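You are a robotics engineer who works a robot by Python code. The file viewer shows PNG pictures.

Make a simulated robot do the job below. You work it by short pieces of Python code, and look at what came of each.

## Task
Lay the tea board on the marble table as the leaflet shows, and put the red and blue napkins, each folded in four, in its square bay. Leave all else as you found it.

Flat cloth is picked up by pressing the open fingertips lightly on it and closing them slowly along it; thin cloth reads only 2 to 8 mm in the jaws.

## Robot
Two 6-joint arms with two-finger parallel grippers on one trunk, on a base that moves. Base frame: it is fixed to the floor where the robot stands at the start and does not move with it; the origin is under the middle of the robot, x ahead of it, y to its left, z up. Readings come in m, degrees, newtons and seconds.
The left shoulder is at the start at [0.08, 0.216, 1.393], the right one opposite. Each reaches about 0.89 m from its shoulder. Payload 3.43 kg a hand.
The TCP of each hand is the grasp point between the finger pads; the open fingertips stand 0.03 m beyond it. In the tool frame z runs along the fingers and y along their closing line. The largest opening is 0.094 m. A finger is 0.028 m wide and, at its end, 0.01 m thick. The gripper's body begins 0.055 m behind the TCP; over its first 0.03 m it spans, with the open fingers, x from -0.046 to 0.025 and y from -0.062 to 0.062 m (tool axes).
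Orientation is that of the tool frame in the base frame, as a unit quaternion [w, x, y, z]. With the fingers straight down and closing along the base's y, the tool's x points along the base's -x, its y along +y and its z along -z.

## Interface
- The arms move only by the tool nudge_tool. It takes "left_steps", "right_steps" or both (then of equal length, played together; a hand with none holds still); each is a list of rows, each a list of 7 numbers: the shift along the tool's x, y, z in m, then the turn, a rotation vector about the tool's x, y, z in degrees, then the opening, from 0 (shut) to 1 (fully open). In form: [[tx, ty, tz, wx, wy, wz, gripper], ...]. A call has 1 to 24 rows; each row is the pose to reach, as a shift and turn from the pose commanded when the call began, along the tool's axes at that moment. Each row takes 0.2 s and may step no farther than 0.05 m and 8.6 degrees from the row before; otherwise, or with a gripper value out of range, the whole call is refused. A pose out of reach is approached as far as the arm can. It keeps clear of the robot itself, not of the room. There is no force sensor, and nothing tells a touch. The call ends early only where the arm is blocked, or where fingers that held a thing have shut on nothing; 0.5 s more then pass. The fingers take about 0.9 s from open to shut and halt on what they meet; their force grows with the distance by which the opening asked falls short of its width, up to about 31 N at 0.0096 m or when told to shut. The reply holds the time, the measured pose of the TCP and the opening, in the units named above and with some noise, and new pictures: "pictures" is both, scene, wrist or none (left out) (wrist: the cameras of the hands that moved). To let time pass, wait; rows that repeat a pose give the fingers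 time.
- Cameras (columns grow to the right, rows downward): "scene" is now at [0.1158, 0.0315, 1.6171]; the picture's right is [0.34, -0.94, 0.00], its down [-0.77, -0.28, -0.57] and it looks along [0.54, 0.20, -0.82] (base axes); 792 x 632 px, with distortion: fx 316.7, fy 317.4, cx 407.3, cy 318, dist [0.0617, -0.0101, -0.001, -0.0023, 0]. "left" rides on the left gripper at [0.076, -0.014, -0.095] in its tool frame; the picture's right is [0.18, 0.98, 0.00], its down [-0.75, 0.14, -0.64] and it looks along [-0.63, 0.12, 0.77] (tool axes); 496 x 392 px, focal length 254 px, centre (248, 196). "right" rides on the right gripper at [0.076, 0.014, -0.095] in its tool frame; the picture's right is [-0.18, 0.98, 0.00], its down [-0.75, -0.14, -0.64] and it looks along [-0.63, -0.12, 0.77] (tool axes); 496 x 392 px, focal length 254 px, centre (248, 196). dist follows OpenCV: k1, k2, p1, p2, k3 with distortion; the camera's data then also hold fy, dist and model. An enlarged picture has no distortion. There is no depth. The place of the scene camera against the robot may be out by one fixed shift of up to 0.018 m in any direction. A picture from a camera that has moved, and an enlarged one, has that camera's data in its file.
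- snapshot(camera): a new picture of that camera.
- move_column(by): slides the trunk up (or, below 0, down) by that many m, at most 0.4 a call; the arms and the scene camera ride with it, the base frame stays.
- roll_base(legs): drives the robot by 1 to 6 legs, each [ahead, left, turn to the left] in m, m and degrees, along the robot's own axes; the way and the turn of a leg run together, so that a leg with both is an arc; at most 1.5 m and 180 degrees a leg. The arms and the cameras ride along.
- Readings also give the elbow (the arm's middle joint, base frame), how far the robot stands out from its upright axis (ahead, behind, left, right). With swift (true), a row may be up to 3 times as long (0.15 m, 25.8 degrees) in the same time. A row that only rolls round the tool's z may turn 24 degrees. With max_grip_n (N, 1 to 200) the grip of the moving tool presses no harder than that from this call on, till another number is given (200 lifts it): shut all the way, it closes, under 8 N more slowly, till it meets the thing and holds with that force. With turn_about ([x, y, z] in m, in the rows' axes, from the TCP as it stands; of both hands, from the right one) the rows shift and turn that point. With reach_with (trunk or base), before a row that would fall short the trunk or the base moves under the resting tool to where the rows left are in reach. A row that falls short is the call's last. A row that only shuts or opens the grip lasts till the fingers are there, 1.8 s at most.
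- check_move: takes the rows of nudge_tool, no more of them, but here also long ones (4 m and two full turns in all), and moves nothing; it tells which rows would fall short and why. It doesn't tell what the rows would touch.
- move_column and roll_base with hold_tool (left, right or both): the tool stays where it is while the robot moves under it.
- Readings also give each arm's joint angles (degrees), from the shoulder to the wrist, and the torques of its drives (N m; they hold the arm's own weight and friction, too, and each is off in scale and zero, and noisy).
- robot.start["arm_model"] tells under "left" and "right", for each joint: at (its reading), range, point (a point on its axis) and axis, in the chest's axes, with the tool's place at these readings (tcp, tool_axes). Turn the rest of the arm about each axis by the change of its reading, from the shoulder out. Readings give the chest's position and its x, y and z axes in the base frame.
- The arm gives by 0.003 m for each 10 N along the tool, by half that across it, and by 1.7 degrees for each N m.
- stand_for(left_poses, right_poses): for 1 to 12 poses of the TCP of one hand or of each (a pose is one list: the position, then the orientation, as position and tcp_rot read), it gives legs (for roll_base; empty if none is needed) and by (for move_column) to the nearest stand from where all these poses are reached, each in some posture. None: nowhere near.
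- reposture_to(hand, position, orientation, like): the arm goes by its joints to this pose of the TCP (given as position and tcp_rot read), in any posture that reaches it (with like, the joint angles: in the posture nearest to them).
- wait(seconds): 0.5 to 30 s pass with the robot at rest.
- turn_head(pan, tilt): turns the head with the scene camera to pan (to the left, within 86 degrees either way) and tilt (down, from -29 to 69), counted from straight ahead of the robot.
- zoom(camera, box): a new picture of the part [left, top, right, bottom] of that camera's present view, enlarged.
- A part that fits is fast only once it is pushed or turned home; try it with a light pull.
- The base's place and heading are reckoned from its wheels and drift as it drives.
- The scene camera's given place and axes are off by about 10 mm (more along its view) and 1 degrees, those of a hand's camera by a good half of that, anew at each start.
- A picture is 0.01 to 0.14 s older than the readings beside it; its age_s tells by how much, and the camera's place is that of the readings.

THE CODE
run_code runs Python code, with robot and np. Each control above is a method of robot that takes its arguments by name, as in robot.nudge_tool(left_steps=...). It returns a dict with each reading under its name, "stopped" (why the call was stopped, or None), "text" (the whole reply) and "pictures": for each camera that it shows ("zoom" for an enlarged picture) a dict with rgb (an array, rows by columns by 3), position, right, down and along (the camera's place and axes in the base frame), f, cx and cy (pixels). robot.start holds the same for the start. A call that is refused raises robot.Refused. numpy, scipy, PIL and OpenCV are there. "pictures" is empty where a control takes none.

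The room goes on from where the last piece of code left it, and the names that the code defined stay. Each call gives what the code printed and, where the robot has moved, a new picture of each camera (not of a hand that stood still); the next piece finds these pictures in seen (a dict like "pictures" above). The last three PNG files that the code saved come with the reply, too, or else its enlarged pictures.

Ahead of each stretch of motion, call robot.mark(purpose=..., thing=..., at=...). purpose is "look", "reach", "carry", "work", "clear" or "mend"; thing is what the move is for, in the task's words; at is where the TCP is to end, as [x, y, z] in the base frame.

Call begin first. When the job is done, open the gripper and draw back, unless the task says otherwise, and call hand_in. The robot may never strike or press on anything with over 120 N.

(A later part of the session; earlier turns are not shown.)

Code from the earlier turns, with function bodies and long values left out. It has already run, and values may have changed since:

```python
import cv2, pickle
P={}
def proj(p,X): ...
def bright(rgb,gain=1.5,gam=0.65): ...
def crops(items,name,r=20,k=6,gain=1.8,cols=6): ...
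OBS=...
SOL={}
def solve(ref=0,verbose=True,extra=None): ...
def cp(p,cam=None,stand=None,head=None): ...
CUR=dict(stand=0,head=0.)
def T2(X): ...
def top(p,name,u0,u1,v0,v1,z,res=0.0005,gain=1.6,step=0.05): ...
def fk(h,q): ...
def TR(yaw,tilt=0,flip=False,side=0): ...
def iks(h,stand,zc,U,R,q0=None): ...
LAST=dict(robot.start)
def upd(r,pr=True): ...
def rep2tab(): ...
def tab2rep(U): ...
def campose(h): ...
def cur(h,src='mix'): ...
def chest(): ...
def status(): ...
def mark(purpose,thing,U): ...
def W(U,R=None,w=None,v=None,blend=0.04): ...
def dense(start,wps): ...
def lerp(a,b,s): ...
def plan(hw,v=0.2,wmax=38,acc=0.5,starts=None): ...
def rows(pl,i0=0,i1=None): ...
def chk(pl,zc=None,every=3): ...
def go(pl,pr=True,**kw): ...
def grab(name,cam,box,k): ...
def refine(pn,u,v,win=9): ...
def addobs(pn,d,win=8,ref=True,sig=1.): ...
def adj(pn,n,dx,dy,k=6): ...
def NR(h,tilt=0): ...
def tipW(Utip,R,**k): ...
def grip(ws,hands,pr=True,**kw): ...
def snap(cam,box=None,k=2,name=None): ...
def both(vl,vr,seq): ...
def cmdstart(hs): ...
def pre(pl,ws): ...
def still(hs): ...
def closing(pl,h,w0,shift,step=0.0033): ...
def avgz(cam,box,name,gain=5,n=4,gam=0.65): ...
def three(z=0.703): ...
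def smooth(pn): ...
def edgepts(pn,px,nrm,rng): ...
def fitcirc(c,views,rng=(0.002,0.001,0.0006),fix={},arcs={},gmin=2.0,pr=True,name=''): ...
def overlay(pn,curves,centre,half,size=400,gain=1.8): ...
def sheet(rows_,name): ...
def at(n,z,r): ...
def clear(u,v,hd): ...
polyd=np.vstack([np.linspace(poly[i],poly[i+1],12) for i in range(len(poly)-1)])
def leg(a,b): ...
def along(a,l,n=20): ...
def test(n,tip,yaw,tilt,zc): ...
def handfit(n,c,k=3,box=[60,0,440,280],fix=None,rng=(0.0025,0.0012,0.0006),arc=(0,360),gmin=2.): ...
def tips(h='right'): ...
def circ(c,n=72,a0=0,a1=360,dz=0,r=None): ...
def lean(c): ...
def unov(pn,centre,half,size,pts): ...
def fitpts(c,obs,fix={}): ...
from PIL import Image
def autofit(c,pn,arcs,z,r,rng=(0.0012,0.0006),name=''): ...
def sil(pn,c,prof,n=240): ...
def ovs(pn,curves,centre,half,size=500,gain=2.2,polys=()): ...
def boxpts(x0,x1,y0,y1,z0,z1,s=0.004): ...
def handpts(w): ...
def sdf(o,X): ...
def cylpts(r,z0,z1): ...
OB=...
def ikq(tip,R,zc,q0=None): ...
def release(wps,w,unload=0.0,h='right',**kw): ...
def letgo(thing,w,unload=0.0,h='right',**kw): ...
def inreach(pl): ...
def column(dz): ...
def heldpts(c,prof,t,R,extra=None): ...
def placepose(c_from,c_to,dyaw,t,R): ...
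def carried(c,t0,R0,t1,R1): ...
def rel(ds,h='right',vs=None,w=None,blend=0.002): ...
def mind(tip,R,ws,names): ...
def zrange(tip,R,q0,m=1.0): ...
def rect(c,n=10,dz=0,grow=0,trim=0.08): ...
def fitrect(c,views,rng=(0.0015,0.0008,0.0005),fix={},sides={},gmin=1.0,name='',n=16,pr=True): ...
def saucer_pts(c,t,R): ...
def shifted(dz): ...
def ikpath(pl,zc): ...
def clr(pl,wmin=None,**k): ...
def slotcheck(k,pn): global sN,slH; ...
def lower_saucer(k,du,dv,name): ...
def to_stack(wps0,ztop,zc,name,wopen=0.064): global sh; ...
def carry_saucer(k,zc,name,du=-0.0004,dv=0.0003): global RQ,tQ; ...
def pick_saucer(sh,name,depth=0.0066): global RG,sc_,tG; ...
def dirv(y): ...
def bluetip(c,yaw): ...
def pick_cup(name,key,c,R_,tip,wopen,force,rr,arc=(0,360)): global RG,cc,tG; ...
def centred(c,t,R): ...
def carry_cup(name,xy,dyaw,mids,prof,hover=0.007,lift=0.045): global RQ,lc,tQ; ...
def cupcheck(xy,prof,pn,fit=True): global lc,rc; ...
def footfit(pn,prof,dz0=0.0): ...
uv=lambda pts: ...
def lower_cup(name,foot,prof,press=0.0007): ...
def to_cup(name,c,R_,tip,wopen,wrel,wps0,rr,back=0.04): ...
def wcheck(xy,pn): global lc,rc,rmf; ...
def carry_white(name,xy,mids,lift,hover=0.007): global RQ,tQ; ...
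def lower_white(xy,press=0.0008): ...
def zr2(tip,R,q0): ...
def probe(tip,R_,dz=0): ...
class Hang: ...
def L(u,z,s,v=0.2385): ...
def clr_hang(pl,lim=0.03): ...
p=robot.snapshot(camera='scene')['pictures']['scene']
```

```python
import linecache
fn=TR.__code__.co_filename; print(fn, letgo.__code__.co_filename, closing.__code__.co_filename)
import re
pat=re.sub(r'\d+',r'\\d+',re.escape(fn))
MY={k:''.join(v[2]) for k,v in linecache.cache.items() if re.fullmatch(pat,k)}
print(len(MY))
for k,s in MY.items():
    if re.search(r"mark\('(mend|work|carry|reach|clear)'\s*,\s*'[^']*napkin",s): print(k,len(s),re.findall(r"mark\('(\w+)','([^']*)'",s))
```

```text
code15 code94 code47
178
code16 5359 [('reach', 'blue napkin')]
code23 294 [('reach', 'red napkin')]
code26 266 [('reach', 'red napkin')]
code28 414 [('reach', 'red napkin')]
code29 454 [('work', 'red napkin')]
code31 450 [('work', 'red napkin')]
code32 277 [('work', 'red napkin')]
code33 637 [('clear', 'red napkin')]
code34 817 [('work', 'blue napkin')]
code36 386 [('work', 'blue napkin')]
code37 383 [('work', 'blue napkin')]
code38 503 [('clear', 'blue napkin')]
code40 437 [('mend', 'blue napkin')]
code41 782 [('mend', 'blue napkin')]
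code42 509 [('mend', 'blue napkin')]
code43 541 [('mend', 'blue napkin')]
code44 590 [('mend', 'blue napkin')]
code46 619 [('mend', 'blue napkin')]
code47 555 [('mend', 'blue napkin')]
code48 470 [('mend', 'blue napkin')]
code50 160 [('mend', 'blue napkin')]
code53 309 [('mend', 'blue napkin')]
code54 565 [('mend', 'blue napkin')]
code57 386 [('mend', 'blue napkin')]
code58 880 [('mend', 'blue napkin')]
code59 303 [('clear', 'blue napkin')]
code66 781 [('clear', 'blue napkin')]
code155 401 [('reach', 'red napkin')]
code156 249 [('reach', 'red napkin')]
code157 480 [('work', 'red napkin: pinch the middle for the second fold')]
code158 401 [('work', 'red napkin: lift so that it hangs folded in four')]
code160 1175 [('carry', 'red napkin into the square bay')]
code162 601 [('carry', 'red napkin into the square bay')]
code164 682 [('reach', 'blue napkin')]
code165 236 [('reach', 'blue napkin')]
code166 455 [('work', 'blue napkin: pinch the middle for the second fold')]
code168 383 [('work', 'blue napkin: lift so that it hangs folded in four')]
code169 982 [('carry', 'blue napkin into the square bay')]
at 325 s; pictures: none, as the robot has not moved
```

```python
print([ (j['range']) for j in robot.start['arm_model']['right']['joints']] if 'joints' in robot.start['arm_model']['right'] else robot.start['arm_model']['right'])
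for zc in (1.40,1.45,1.50):
    print('zc',zc)
    for tip,R_ in [([0.975,0.244,0.93],TR(-90,0,side=28)),([0.975,0.244,0.98],TR(-90,0,side=30)),([0.96,0.235,1.02],TR(-70,8,side=30)),([0.88,0.22,1.03],TR(-30,30,side=15)),([0.80,0.22,1.03],TR(-10,42,side=4)),([0.74,0.22,1.02],TR(-10,45)),([0.70,0.2,1.0],TR(-20,45))]:
        print('  ',tip,ikq(tip,R_,zc),probe(tip,R_,zc-1.40))
a=(0.1767,0.4688,46.13)
for b in [(0.10,0.43,0),(0.095,0.42,0),(0.10,0.42,-5),(0.10,0.40,-10)]:
    l=leg(a,b); cs=np.array([clear(*p) for p in along(a,l)]); print(b,np.round(l,3),cs.min(0).round(3),cs[-1].round(3))
print(clear(*a))
```

```text
{'at': [-20.45, 21.58, 0.0, 88.2, 0.02, -109.79, 20.43], 'range': [[-107.0, 107.0], [-66.0, 124.0], [0.0, 0.0], [2.0, 147.0], [-164.0, 164.0], [-115.0, 115.0], [-172.0, 172.0]], 'point': [[0.0797, -0.2157, 0.1021], [0.0797, -0.2157, 0.0002], [0.1172, -0.2017, -0.1009], [0.237, -0.1571, -0.3232], [0.3383, -0.1193, -0.3236], [0.5287, -0.0483, -0.2505], [0.5287, -0.0483, -0.3205]], 'axis': [[0.0002, 0.0, -1.0], [0.3493, -0.937, 0.0], [0.0, 0.0, 0.0], [0.3493, -0.937, 0.0], [0.8816, 0.3287, 0.3386], [0.3494, -0.937, -0.0003], [-0.0001, 0.0002, -1.0]], 'slides': [False, False, False, False, False, False, False], 'tcp': [0.5287, -0.0483, -0.4555], 'tool_axes': [[-1.0, -0.0003, 0.0001], [-0.0003, 1.0, 0.0002], [-0.0001, 0.0002, -1.0]]}
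zc 1.4
   [0.975, 0.244, 0.93] (array([ 62.,  24.,   0.,  83.,   7., -79.,  75.]), 0.0, array([0.561, 0.329, 1.083])) ok
   [0.975, 0.244, 0.98] (array([ 62.,  24.,   0.,  90.,   8., -85.,  76.]), 0.0, array([0.565, 0.327, 1.086])) ok
   [0.96, 0.235, 1.02] (array([ 65.,  25.,   0.,  96.,  13., -93.,  53.]), 0.0, array([0.565, 0.316, 1.088])) ok
   [0.88, 0.22, 1.03] (array([ 69.,  14.,   0., 115.,  11., -97.,   8.]), 0.0, array([0.501, 0.329, 1.057])) ok
   [0.8, 0.22, 1.03] (array([ 76.,  -2.,   0., 131.,  17., -89., -15.]), 0.0, array([0.406, 0.366, 1.036])) ok
   [0.74, 0.22, 1.02] (array([ 80., -15.,   0., 139.,  17., -82., -20.]), 0.0, array([0.341, 0.409, 1.04 ])) the arm would meet the robot's body; short by 0.01 m and 2.0 degree
   [0.7, 0.2, 1.0] (array([ 84., -22.,   0., 140.,  13., -75., -16.]), 0.0, array([0.308, 0.438, 1.05 ])) the arm would meet the robot's body; short by 0.063 m and 13.0 degr
zc 1.45
   [0.975, 0.244, 0.93] (array([ 62.,  23.,   0.,  75.,   8., -71.,  74.]), 0.0, array([0.557, 0.33 , 1.131])) ok
   [0.975, 0.244, 0.98] (array([ 62.,  23.,   0.,  84.,   8., -77.,  74.]), 0.0, array([0.554, 0.33 , 1.13 ])) ok
   [0.96, 0.235, 1.02] (array([ 65.,  22.,   0.,  91.,  13., -85.,  51.]), 0.0, array([0.55 , 0.321, 1.129])) ok
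   [0.88, 0.22, 1.03] (array([ 69.,  10.,   0., 110.,  11., -89.,   6.]), 0.0, array([0.481, 0.338, 1.1  ])) ok
   [0.8, 0.22, 1.03] (array([ 76.,  -6.,   0., 125.,  17., -80., -18.]), 0.0, array([0.385, 0.378, 1.086])) ok
   [0.74, 0.22, 1.02] (array([ 80., -18.,   0., 132.,  18., -72., -23.]), 0.0, array([0.323, 0.421, 1.094])) the arm would meet the robot's body; short by 0.035 m and 9.0 degre
   [0.7, 0.2, 1.0] (array([ 84., -25.,   0., 132.,  14., -65., -19.]), 0.0, array([0.295, 0.448, 1.105])) the arm would meet the robot's body; short by 0.074 m and 16.0 degr
zc 1.5
   [0.975, 0.244, 0.93] (array([ 62.,  24.,   0.,  65.,   8., -62.,  72.]), 0.0, array([0.56 , 0.329, 1.183])) ok
   [0.975, 0.244, 0.98] (array([ 62.,  22.,   0.,  76.,   8., -69.,  73.]), 0.0, array([0.55 , 0.331, 1.177])) ok
   [0.96, 0.235, 1.02] (array([ 65.,  21.,   0.,  85.,  13., -77.,  49.]), 0.0, array([0.541, 0.324, 1.174])) ok
   [0.88, 0.22, 1.03] (array([ 69.,   8.,   0., 104.,  11., -80.,   4.]), 0.0, array([0.466, 0.344, 1.146])) ok
   [0.8, 0.22, 1.03] (array([ 76.,  -9.,   0., 118.,  18., -71., -21.]), 0.0, array([0.371, 0.386, 1.136])) ok
   [0.74, 0.22, 1.02] (array([ 80., -20.,   0., 124.,  19., -63., -27.]), 0.0, array([0.314, 0.427, 1.147])) the arm would meet the robot's body; short by 0.045 m and 12.0 degr
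   [0.7, 0.2, 1.0] (array([ 84., -25.,   0., 124.,  15., -56., -21.]), 0.0, array([0.29 , 0.452, 1.157])) the arm would meet the robot's body; short by 0.079 m and 18.0 degr
(0.1, 0.43, 0) [ -0.088  -0.006 -46.13 ] [-0.028  0.037] [0.035 0.055]
(0.095, 0.42, 0) [ -0.097  -0.013 -46.13 ] [-0.031  0.037] [0.035 0.065]
(0.1, 0.42, -5) [ -0.092  -0.019 -51.13 ] [-0.035  0.037] [0.04  0.044]
(0.1, 0.4, -10) [ -0.098  -0.043 -56.13 ] [-0.046  0.037] [0.041 0.048]
(0.021976222238661455, 0.033935223637882976)
at 325 s; pictures: scene
```

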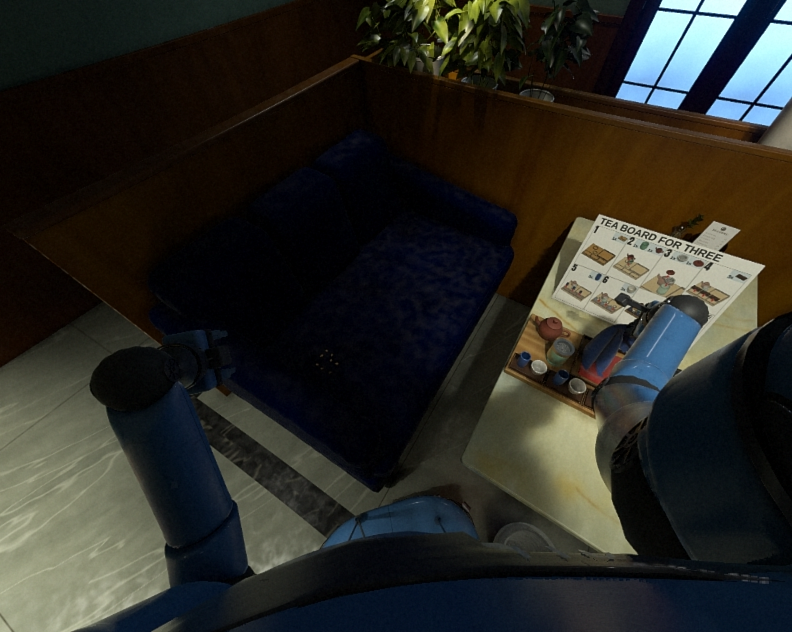

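```python
def cropP(n,box,gain):
    im=Image.fromarray(bright(P[n]['rgb'],gain,0.65)); return im.crop(box)
print(P['HR1']['rgb'].shape)
ims=[cropP('HR1',(250,150,1150,800),3),cropP('HB1',(250,150,1150,800),4),cropP('HR2',(250,150,1150,800),3),cropP('HB2',(250,150,1150,800),4)]
S_=Image.new('RGB',(1800,1300))
for i,im in enumerate(ims): S_.paste(im,((i%2)*900,(i//2)*650))
S_.save('a.png')
```

```text
(893, 1483, 3)
at 325 s; pictures: a.png
```

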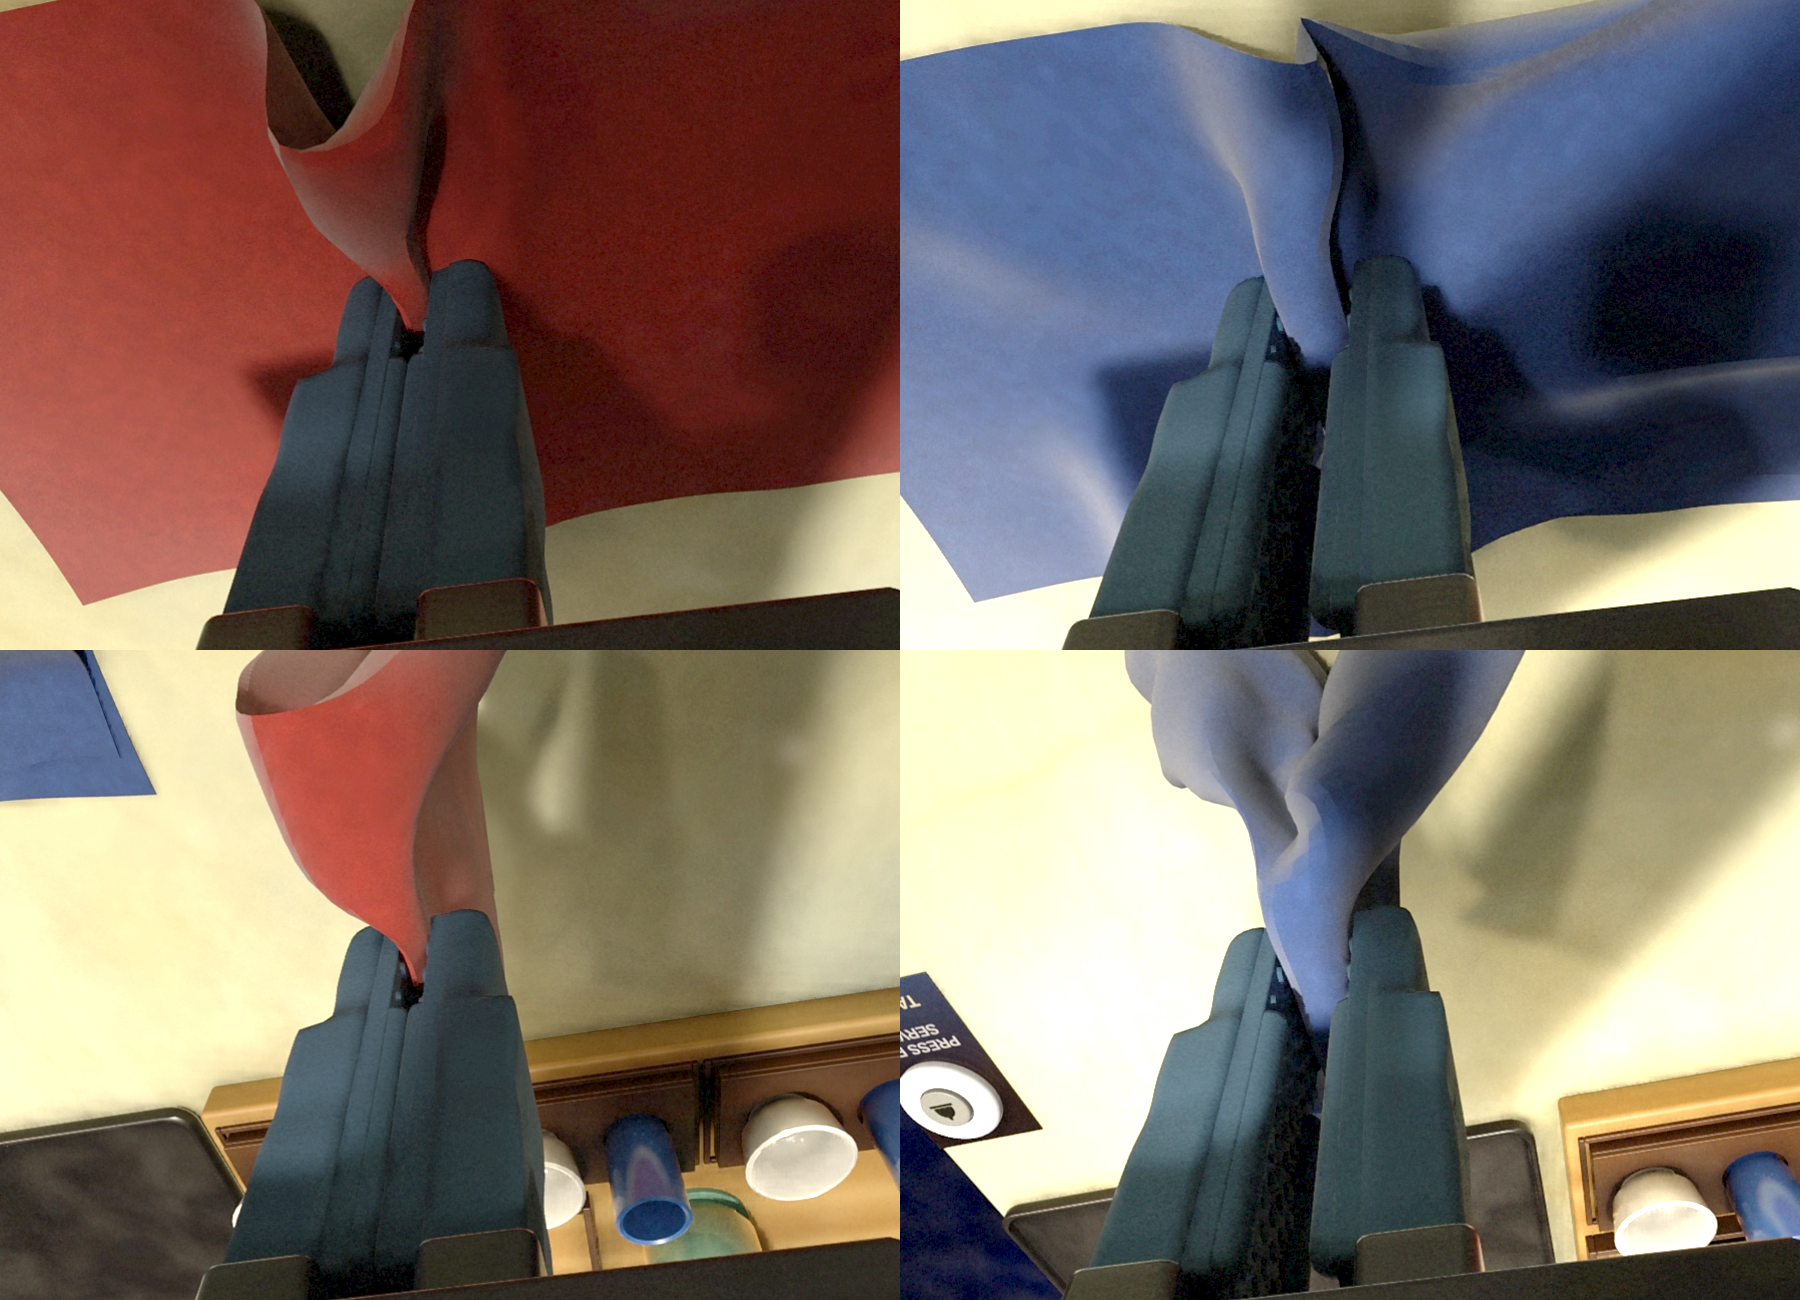

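```python
pl=plan({'right':[tipW([0.99,0.246,0.915],TR(-90,0,side=28),v=0.08,blend=0.03),tipW([0.965,0.244,0.99],TR(-85,2,side=29),v=0.10,blend=0.03),tipW([0.93,0.232,1.03],TR(-55,18,side=24),v=0.12,blend=0.03),tipW([0.79,0.21,1.03],TR(-10,42,side=4),v=0.13)]},starts=cmdstart(['right']),acc=0.3,wmax=35)
clr(pl); o=ikpath(pl,1.40)
if inreach(pl):
    mark('mend','blue napkin: lift it out to fold it anew',pl['path']['right'][-1][0]); r=go(pl); print(tips())
    avgz('right',[0,0,496,392],'b',gain=2.5)
    avgz('scene',[500,300,700,460],'a',gain=2.2);
```

```text
clear: []
  ik: worst e 0.0 J6 -97.0 J4 min 57.0 elbow z 1.036 J1 60.0 79.0 J7 -17.0 75.0 21 rows
t 329.6 chest [0.1765 0.4689 1.4004] 46.13
  left [0.3398 0.9719 1.0866] read-cam [ 0.8 -0.8 -0.7] z [ 0.421  0.428 -0.8  ] y [0.557 0.574 0.6  ] w 0.0605 q [3.3, -0.5, 0.0, 138.7, 2.5, -101.4, -92.6] tq [0.86, 7.69, 0.58, 7.92, 0.09, 0.93, 0.07]
  right [0.7707 0.211  1.0522] read-cam [0.6 0.4 1.5] z [ 0.669 -0.041 -0.742] y [0.125 0.99  0.059] w 0.0025 q [78.7, -2.5, 0.0, 131.1, 19.0, -90.3, -17.4] tq [-0.2, 8.75, -0.39, 6.44, 0.33, 0.68, 0.06]
  err right [ 0.9 -0.3 -0. ] [0.42 0.05 0.1 ]
[0.7909 0.2098 1.0299]
at 333 s; pictures: scene, right, b.png, a.png
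```

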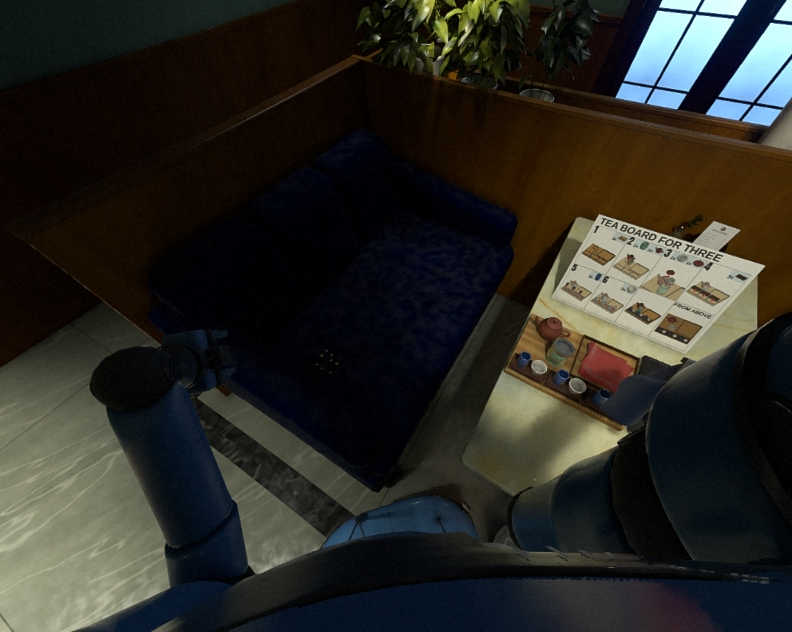

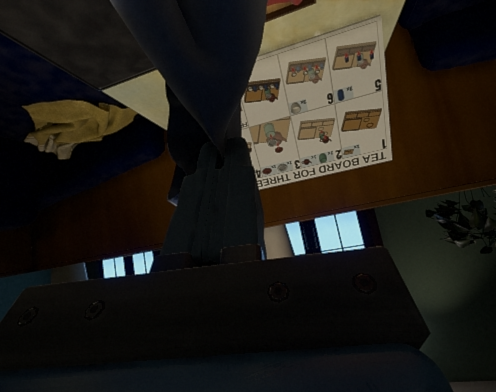

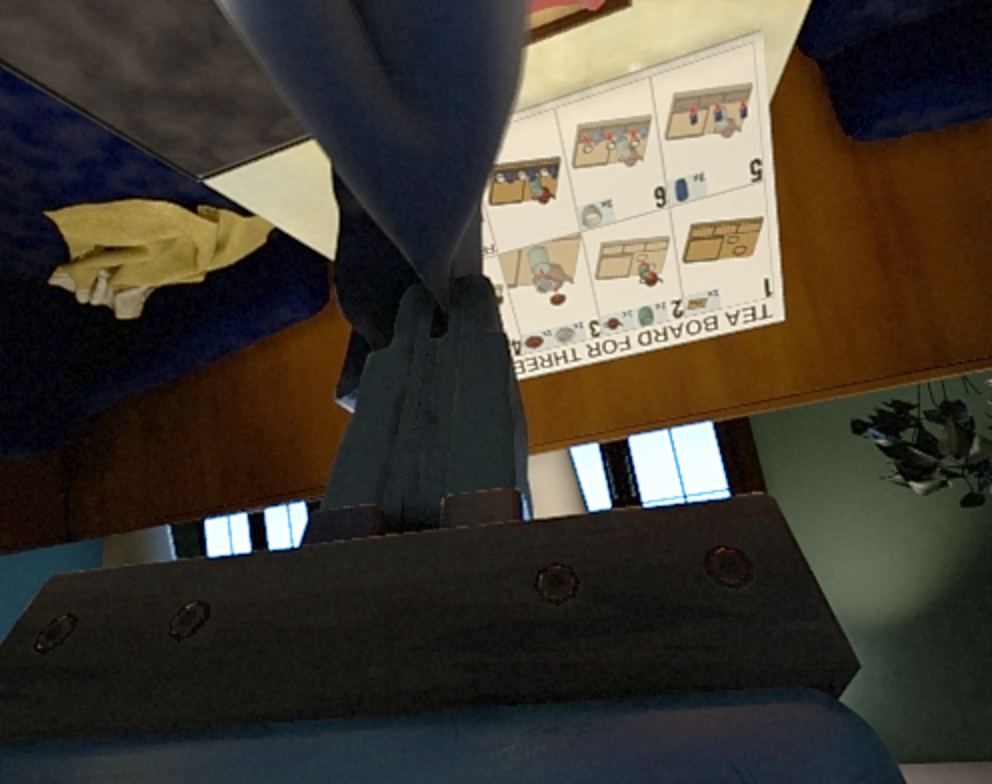

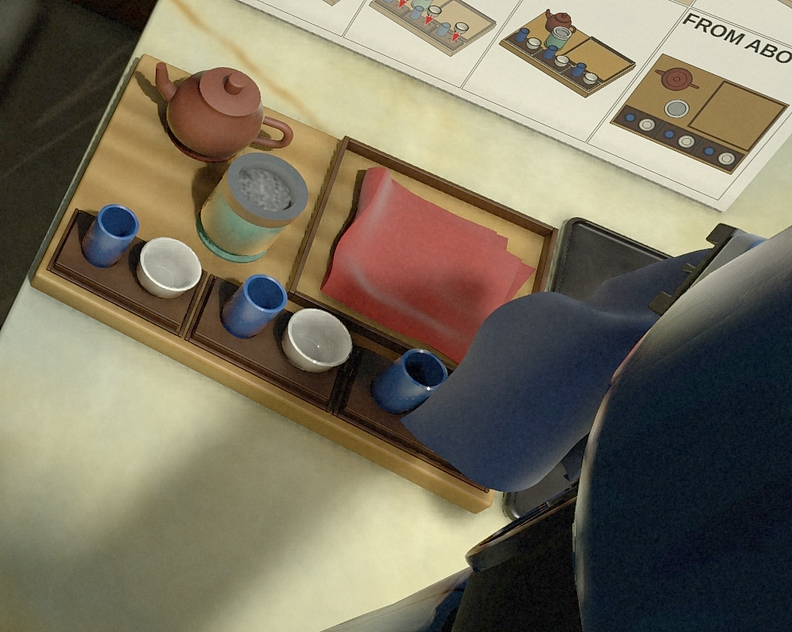

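```python
grab('SD','scene',[495,305,660,430],5)
a=top(cp('SD'),None,0.79,1.07,0.14,0.50,0.7788,res=0.0004,gain=2.2,step=0.05)
b=top(cp('SC'),None,0.79,1.07,0.14,0.50,0.7788,res=0.0004,gain=2.2,step=0.05)
Image.fromarray(np.hstack([a,b])).save('t1.png')
from scipy.optimize import minimize
a0=(0.1765,0.4689,46.13)
print(np.round(polyd.min(0),3),np.round(polyd.max(0),3),len(polyd))
def pathclear(way):
    cs=[]; L_=0
    for p,q in zip(way[:-1],way[1:]):
        l=leg(p,q); cs+=[clear(*x) for x in along(p,l,14)]; L_+=np.hypot(l[0],l[1])
    return np.array(cs),L_
for b0 in [(0.10,0.44,0),(0.10,0.42,-5),(0.09,0.42,0)]:
    best=None
    for u in np.arange(0.04,0.16,0.01):
        for v in np.arange(0.40,0.52,0.01):
            for hd in (40,32,24,16):
                cs,L_=pathclear([a0,(u,v,hd),b0]); m=cs.min()
                sc=min(m,0.0215)*10+min(cs[4:].min(),0.03)*5-L_*0.1
                if best is None or sc>best[0]: best=(sc,(round(u,3),round(v,3),hd),cs.min(0).round(3),cs[4:].min(0).round(3),round(L_,3))
    print(b0,best)
```

```text
[-0.33 -0.31] [0.26 0.31] 288
(0.1, 0.44, 0) (0.3491921703441357, (0.1, 0.51, 16), array([0.025, 0.036]), array([0.033, 0.038]), 0.158)
(0.1, 0.42, -5) (0.34744511414834767, (0.07, 0.48, 24), array([0.025, 0.039]), array([0.031, 0.044]), 0.176)
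(0.09, 0.42, 0) (0.3478544314317111, (0.07, 0.48, 24), array([0.025, 0.039]), array([0.031, 0.057]), 0.171)
at 333 s; pictures: t1.png
```

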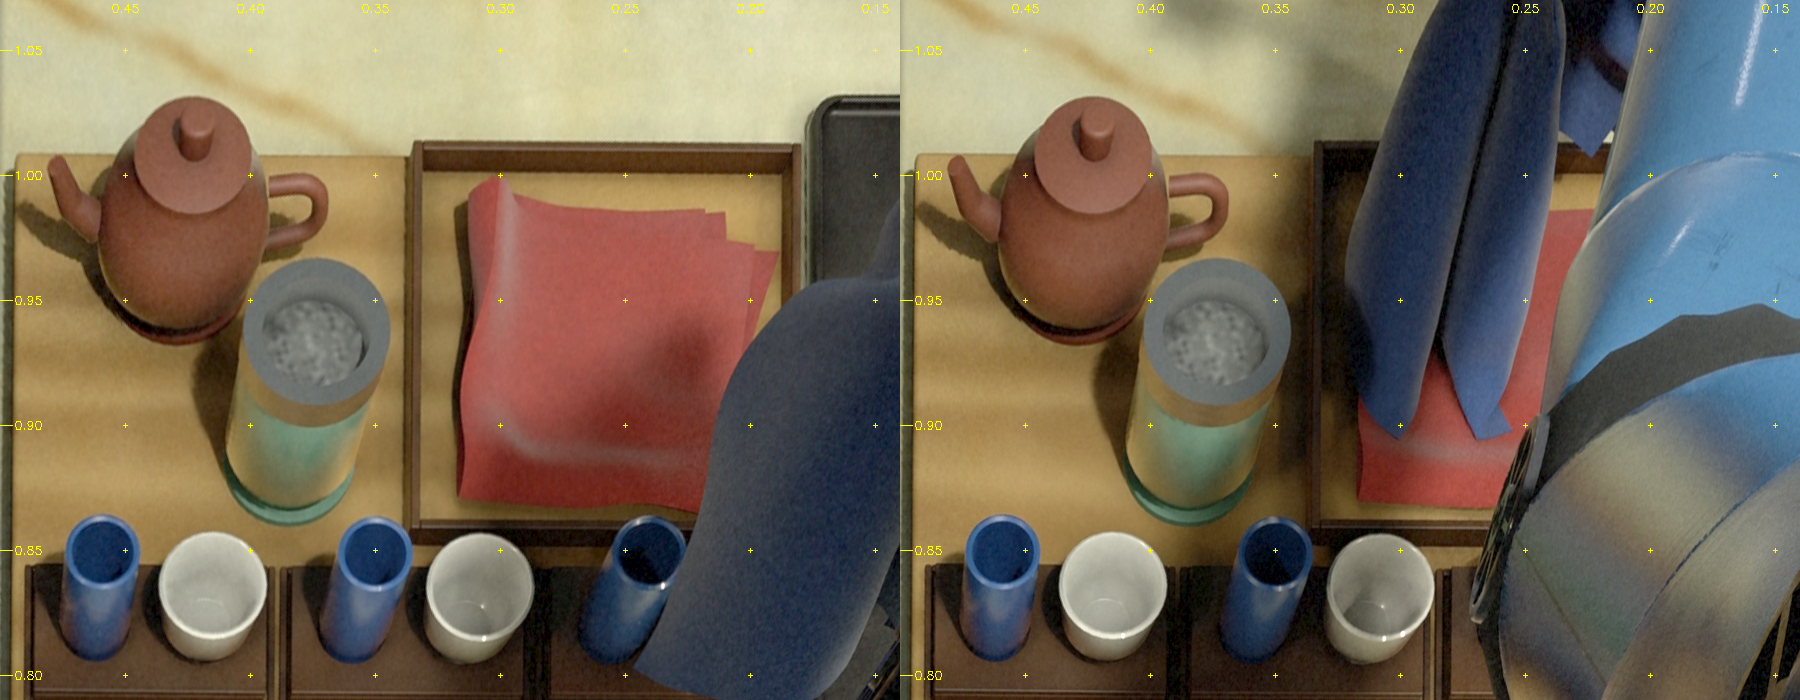

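```python
way=[a0,(0.072,0.482,24),(0.095,0.43,0)]
cs,L_=pathclear(way); print(cs.min(0),cs[-1],L_)
legs=[leg(p,q) for p,q in zip(way[:-1],way[1:])]; print(np.round(legs,3))
tR,RR=cur('right'); q=np.array(LAST['right_joint angles'])
for p,l in zip(way[:-1],legs):
    for x in along(p,l,4):
        q,e,el=iks('right',tuple(x),1.40,tR,RR,q); print(np.round(x,3),q,e,el)
mark('mend','blue napkin: stand where both hands reach it',tR)
r=upd(robot.roll_base(legs=legs,hold_tool='right'))
print(r['text'])
```

```text
[0.0252 0.0385] [0.0393 0.0595] 0.16325271083047518
[[ -0.078   0.071 -22.13 ]
 [  0.012  -0.056 -24.   ]]
[ 0.15   0.468 40.598] [ 66.   1.   0. 127.  15. -88. -12.] 0.0 [0.388 0.339 1.038]
[ 0.124  0.47  35.065] [ 56.   5.   0. 122.  11. -86.  -9.] 0.0 [0.376 0.316 1.042]
[ 0.098  0.475 29.532] [ 46.  10.   0. 116.   9. -84.  -6.] 0.0 [0.366 0.299 1.049]
[ 0.072  0.482 24.   ] [ 38.  15.   0. 109.   7. -82.  -4.] 0.0 [0.357 0.287 1.059]
[ 0.08  0.47 18.  ] [ 28.  15.   0. 108.   4. -81.  -0.] 0.0 [0.352 0.267 1.061]
[ 0.086  0.457 12.   ] [ 18.  17.   0. 106.   2. -81.   3.] 0.0 [0.348 0.249 1.064]
[0.091 0.444 6.   ] [  8.  19.   0. 103.  -1. -80.   6.] 0.0 [0.344 0.231 1.069]
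[0.095 0.43  0.   ] [ -1.  21.   0.  99.  -3. -78.   9.] 0.0 [0.341 0.216 1.076]
t 340.5 chest [0.0948 0.4307 1.4004] 0.32
  left [0.5689 0.6627 1.0867] read-cam [ 0.3  0.2 -0.9] z [ 0.6   -0.004 -0.8  ] y [0.8 0.  0.6] w 0.0605 q [3.3, -0.5, 0.0, 138.7, 2.5, -101.4, -92.6] tq [1.07, 7.7, 0.99, 7.69, 0.13, 0.9, 0.06]
  right [0.7718 0.2135 1.0516] read-cam [-0.   0.6  1.7] z [ 0.668 -0.047 -0.743] y [0.129 0.99  0.054] w 0.0022 q [-0.8, 21.4, 0.0, 99.1, -3.6, -78.6, 9.0] tq [0.17, 16.39, -0.32, 7.4, -0.03, 0.67, 0.04]
clock: 340.5
left_position: [0.4603, 0.7449, 1.0858]
left_tcp_rot: [0.207, 0.618, 0.72, 0.239]
left_width: 0.0605
left_joint angles: [3.3, -0.5, 0.0, 138.7, 2.5, -101.4, -92.6]
left_joint torques: [1.07, 7.7, 0.99, 7.69, 0.13, 0.9, 0.06]
left_elbow: [0.105, 0.674, 1.038]
right_position: [0.7303, 0.3331, 1.0533]
right_tcp_rot: [0.358, -0.003, 0.933, 0.029]
right_width: 0.0022
right_joint angles: [-0.8, 21.4, 0.0, 99.1, -3.6, -78.6, 9.0]
right_joint torques: [0.17, 16.39, -0.32, 7.4, -0.03, 0.67, 0.04]
right_elbow: [0.306, 0.27, 1.077]
trunk travel left (down, up): [-0.732, 0.108]
robot x, y, heading: [0.0254, 0.4428, 9.5]
stands out: [0.71, 0.36, 0.38, 0.35]
chest position: [0.0278, 0.4417, 1.4004]
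chest axes: [[0.9869, 0.1612, 0.0], [-0.1612, 0.9869, -0.0006], [-0.0001, 0.0006, 1.0]]
head pan, tilt: [-14.1, 55.0]
at 342 s; pictures: scene, left
```

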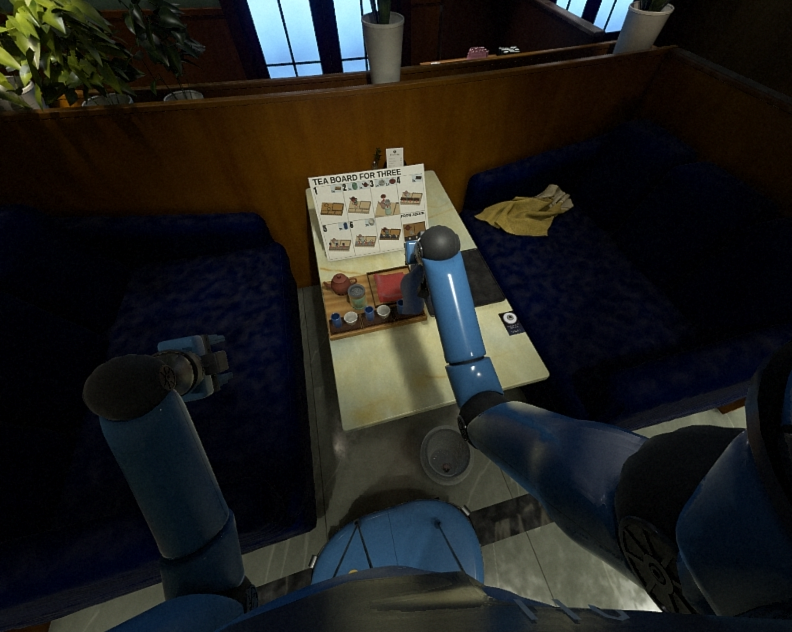

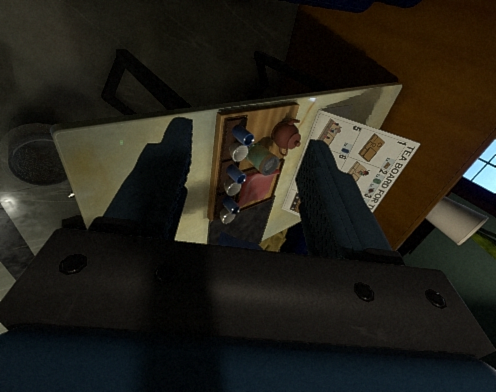

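```python
CUR['stand']=4; SOL['stand4']=SOL['stand3'].copy()
grab('SE','scene',[295,150,560,440],5)
names=[k[2:] for k in SOL if k.startswith('p_')]
print({n:T2(SOL['p_'+n]).round(3).tolist() for n in names})
print([(o[0],o[3]) for o in OBS if P[o[0]]['stand']==3])
im=bright(P['SE']['rgb'],1.8,0.65).copy()
for n in names:
    x,y=proj(cp('SE'),SOL['p_'+n])[0]
    if 0<x<im.shape[1] and 0<y<im.shape[0]:
        cv2.circle(im,(int(x),int(y)),4,(255,0,0),1); cv2.putText(im,n,(int(x)+5,int(y)-5),0,0.45,(255,0,0),1)
Image.fromarray(im).save('a.png'); print(im.shape)
```

```text
{'bayFL': [1.052, 0.323, 0.732], 'bayFR': [1.049, 0.16, 0.733], 'blueFL': [0.798, 0.178, 0.7], 'blueFR': [0.794, -0.071, 0.699], 'blueNL': [0.546, 0.185, 0.7], 'blueNR': [0.542, -0.065, 0.7], 'cardFL': [0.767, -0.092, 0.699], 'cardNL': [0.673, -0.092, 0.699], 'knob': [0.853, -0.101, 0.73], 'leafL': [1.174, 0.455, 0.704], 'leafR': [1.163, 0.036, 0.702], 'redFL': [0.798, 0.458, 0.7], 'redFR': [0.794, 0.209, 0.7], 'redNL': [0.545, 0.465, 0.7], 'redNR': [0.542, 0.215, 0.699], 'sFR': [1.009, 0.025, 0.736], 'slot1FL': [0.877, 0.487, 0.724], 'slot1NL': [0.815, 0.487, 0.723], 'slot3FR': [0.875, 0.163, 0.723], 'slot3NR': [0.813, 0.163, 0.722], 'spout': [1.019, -0.011, 0.757]}
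[('R8m', 'cardFL'), ('R8m', 'slot3NR'), ('R8m', 'slot3FR'), ('R8m', 'spout'), ('S8m', 'slot1NL'), ('S8m', 'slot1FL'), ('S8m', 'bayFL'), ('S8m', 'leafL'), ('S9m', 'slot1NL'), ('S9m', 'slot1FL'), ('S9m', 'bayFL'), ('S9m', 'bayFR'), ('S9m', 'leafL'), ('S9m', 'leafR')]
(1589, 1457, 3)
at 342 s; pictures: a.png
```

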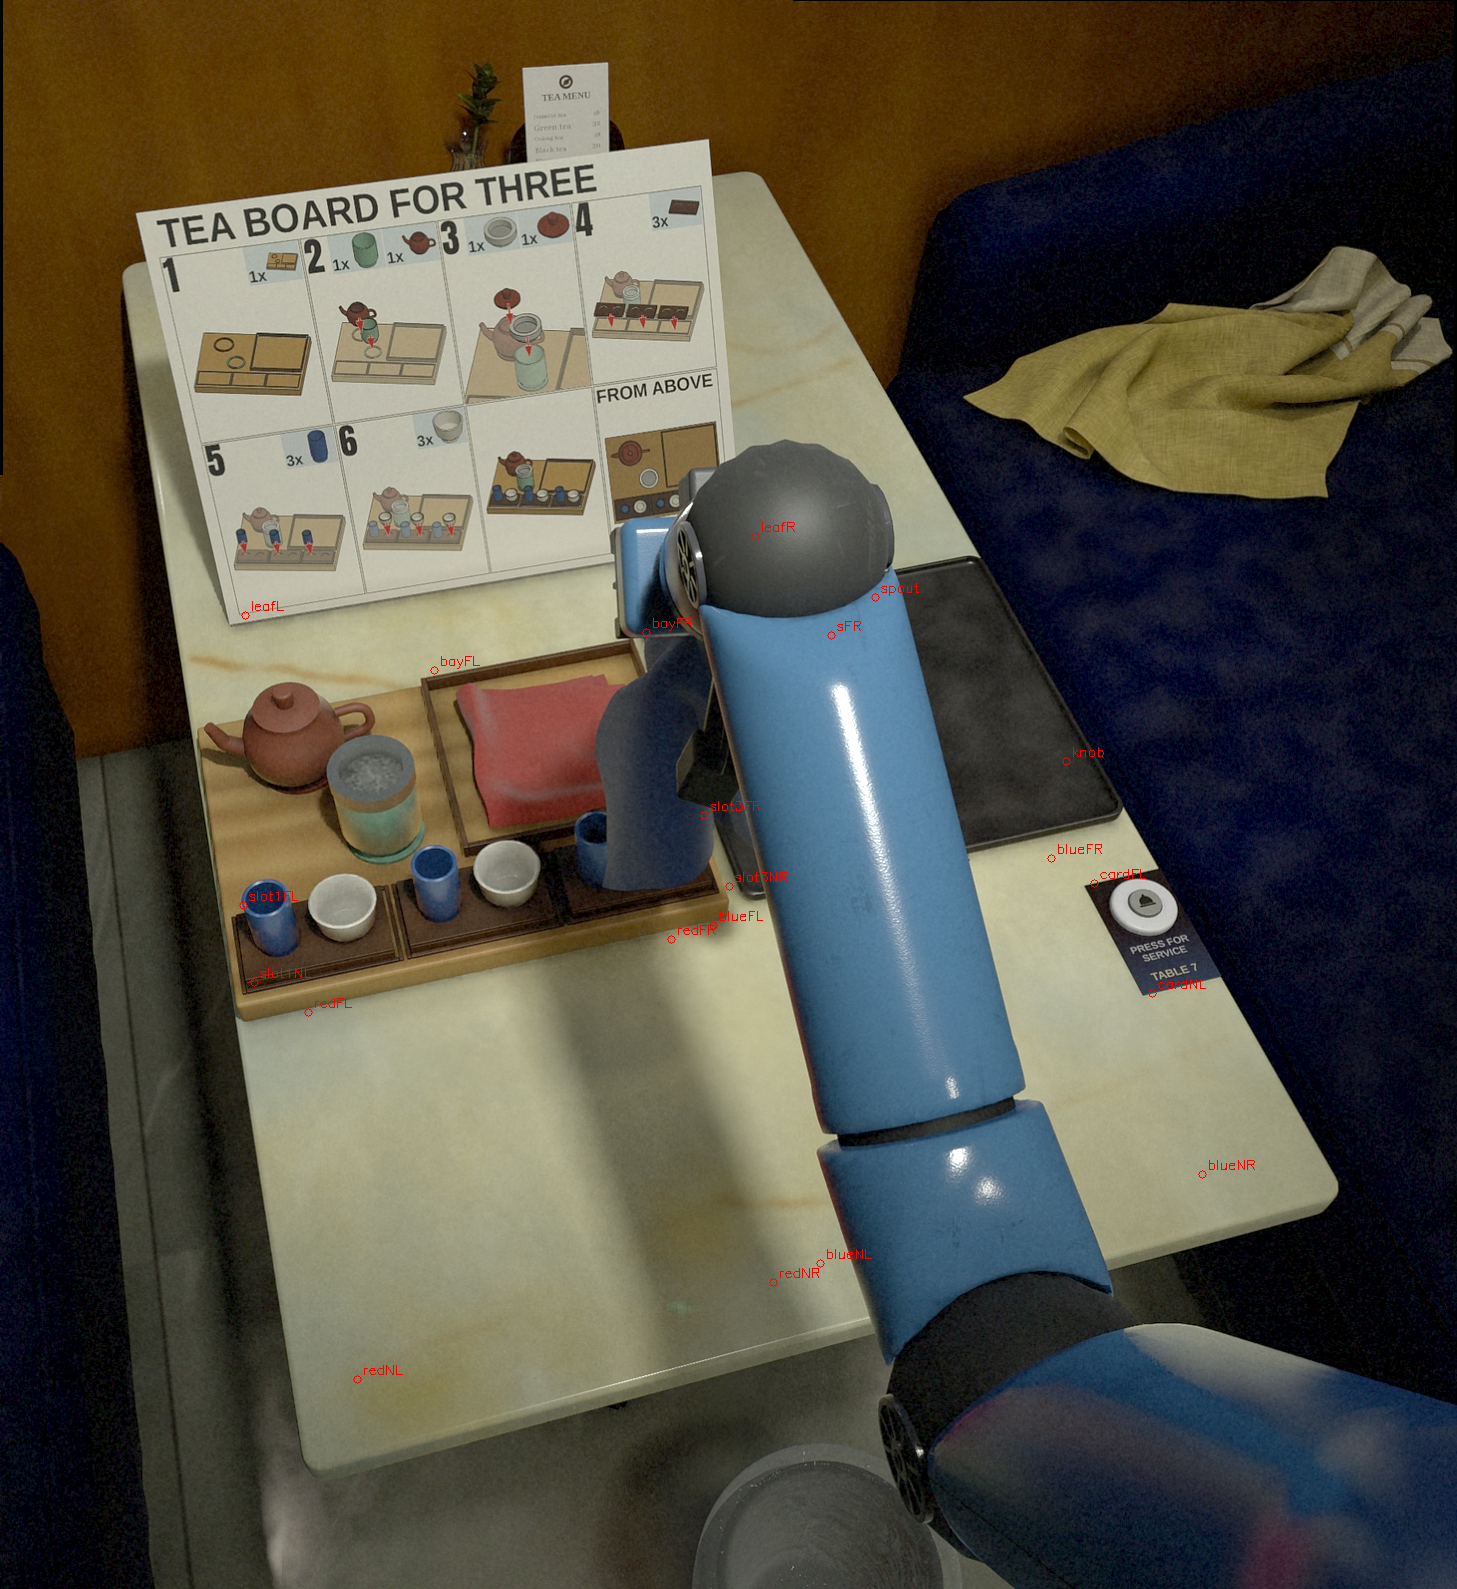

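```python
o=addobs('SE',dict(leafL=(230,624),cardFL=(1085,886),cardNL=(1143,995)),win=8)+addobs('SE',dict(bayFL=(422,679),slot1NL=(243,994),slot3NR=(718,894),slot1FL=(232,915)),ref=False)
grab('LE','left',[180,70,420,260],4)
pL=cp('LE')
o2=[('LE',*proj(pL,SOL['p_'+n])[0],n) for n in ('leafL','bayFL','slot1NL','slot1FL','slot3NR')]
old=[x for x in OBS if x[0]=='S9m' or (x[3]=='slot3NR' and x[0]=='S5m')]
crops(o+o2+[(x[0],x[1],x[2],x[3]) for x in old],'c1',gain=2.5)
```

```text
at 342 s; pictures: c1.png
```

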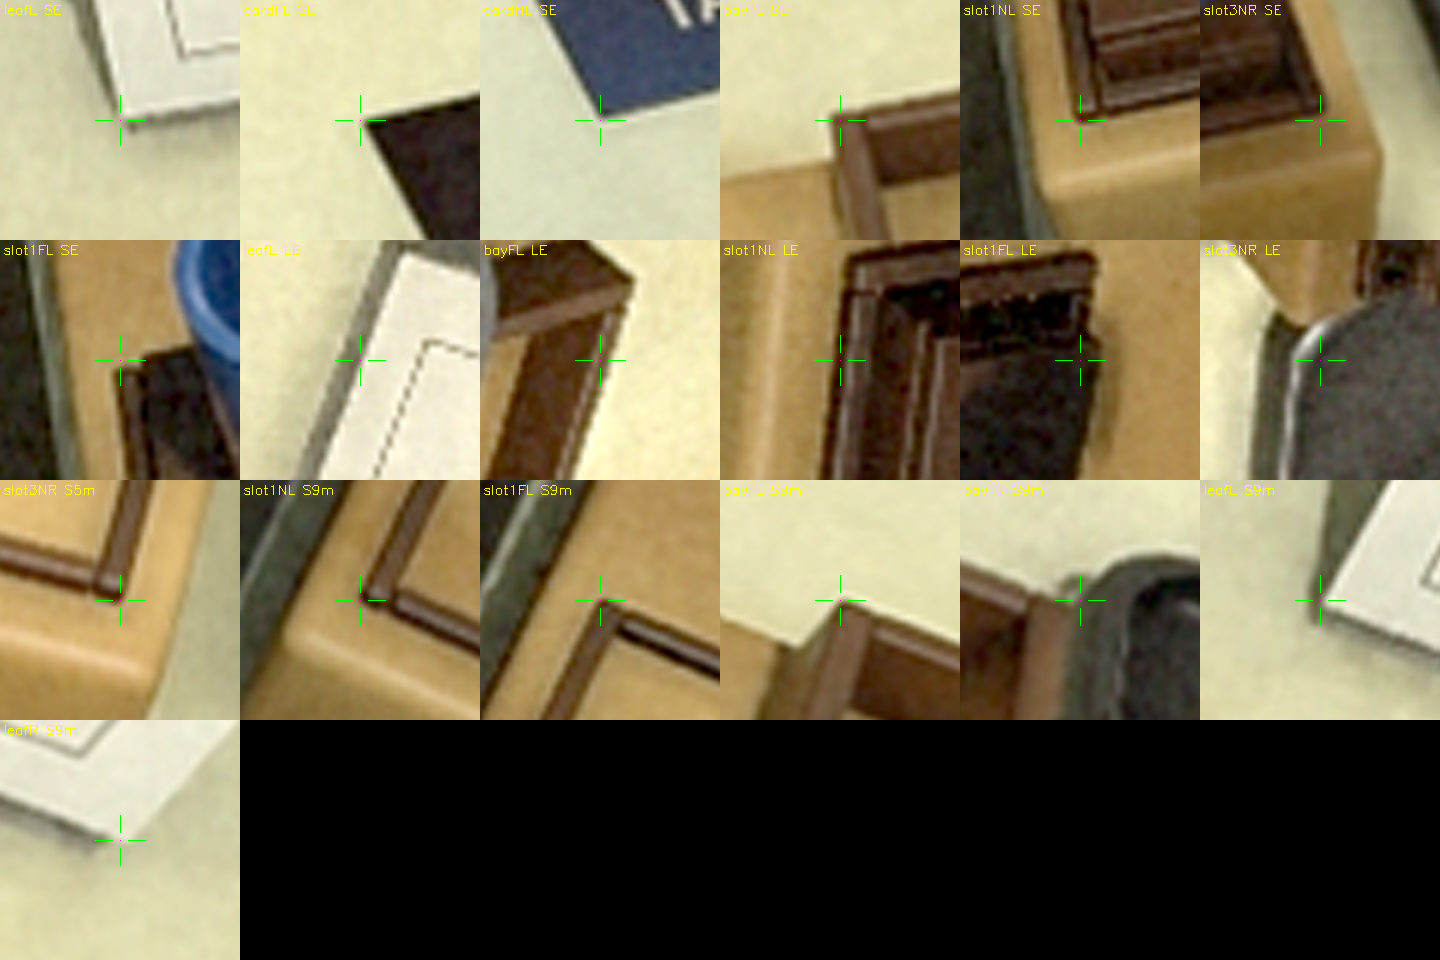

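```python
adj('SE','bayFL',-8,-8); adj('SE','slot1FL',-6,8); adj('SE','slot3NR',8,-12); adj('SE','slot1NL',-2,4)
off={'leafL':(40,-112),'bayFL':(34,-78),'slot1NL':(8,-104),'slot1FL':(18,-108)}
addobs('LE',{x[3]:(x[1]+off[x[3]][0]/6,x[2]+off[x[3]][1]/6) for x in o2 if x[3] in off},ref=False,sig=1.5)
SOLold={k:np.array(v) for k,v in SOL.items()}
solve(verbose=False)
print({k:(SOL[k]-SOLold[k]).round(4).tolist() for k in ('stand3','stand4','zt','shift','left_t','right_t','scene_t')})
for o_ in OBS:
    if o_[0] in('SE','LE'): print(o_[0],o_[3],(proj(cp(o_[0]),SOL['p_'+o_[3]])[0]-o_[1:3]).round(1))
status(); c,hd=chest(); F_=(c[0],c[1],hd)
avgz('scene',[380,250,460,330],'a',gain=4,n=6); avgz('left',[0,0,496,392],'c',gain=3); avgz('right',[0,0,496,392],'b',gain=3);
```

```text
{'stand3': [0.0001, -0.0005, 0.0007], 'stand4': [0.002, -0.0089, -0.011], 'zt': [0.0003], 'shift': [0.0008, -0.0012, -0.0004], 'left_t': [0.0001, 0.0001, -0.0004], 'right_t': [0.0001, 0.0001, -0.0004], 'scene_t': [-0.0017, 0.0002, -0.0019]}
SE leafL [0.8 0. ]
SE cardFL [-0.1  0.1]
SE cardNL [-0.2 -0.2]
SE bayFL [-0.3  0.3]
SE slot1NL [ 0.1 -1.2]
SE slot3NR [-0.6  0.2]
SE slot1FL [0.1 0.3]
LE leafL [0.5 0.3]
LE bayFL [ 0.1 -0.6]
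LE slot1NL [-1.   0.1]
LE slot1FL [-1.   0.4]
t 340.5 chest [0.0975 0.4287 1.4004] -0.31
  left [0.574  0.6558 1.0866] read-cam [ 0.5 -0.2 -0.8] z [ 0.6   -0.011 -0.8  ] y [ 0.8   -0.008  0.6  ] w 0.0605 q [3.3, -0.5, 0.0, 138.7, 2.5, -101.4, -92.6] tq [1.07, 7.7, 0.99, 7.69, 0.13, 0.9, 0.06]
  right [0.7721 0.2041 1.0516] read-cam [-0.   0.6  1.7] z [ 0.667 -0.054 -0.743] y [0.14  0.989 0.054] w 0.0022 q [-0.8, 21.4, 0.0, 99.1, -3.6, -78.6, 9.0] tq [0.17, 16.39, -0.32, 7.4, -0.03, 0.67, 0.04]
at 342 s; pictures: a.png, c.png, b.png
```

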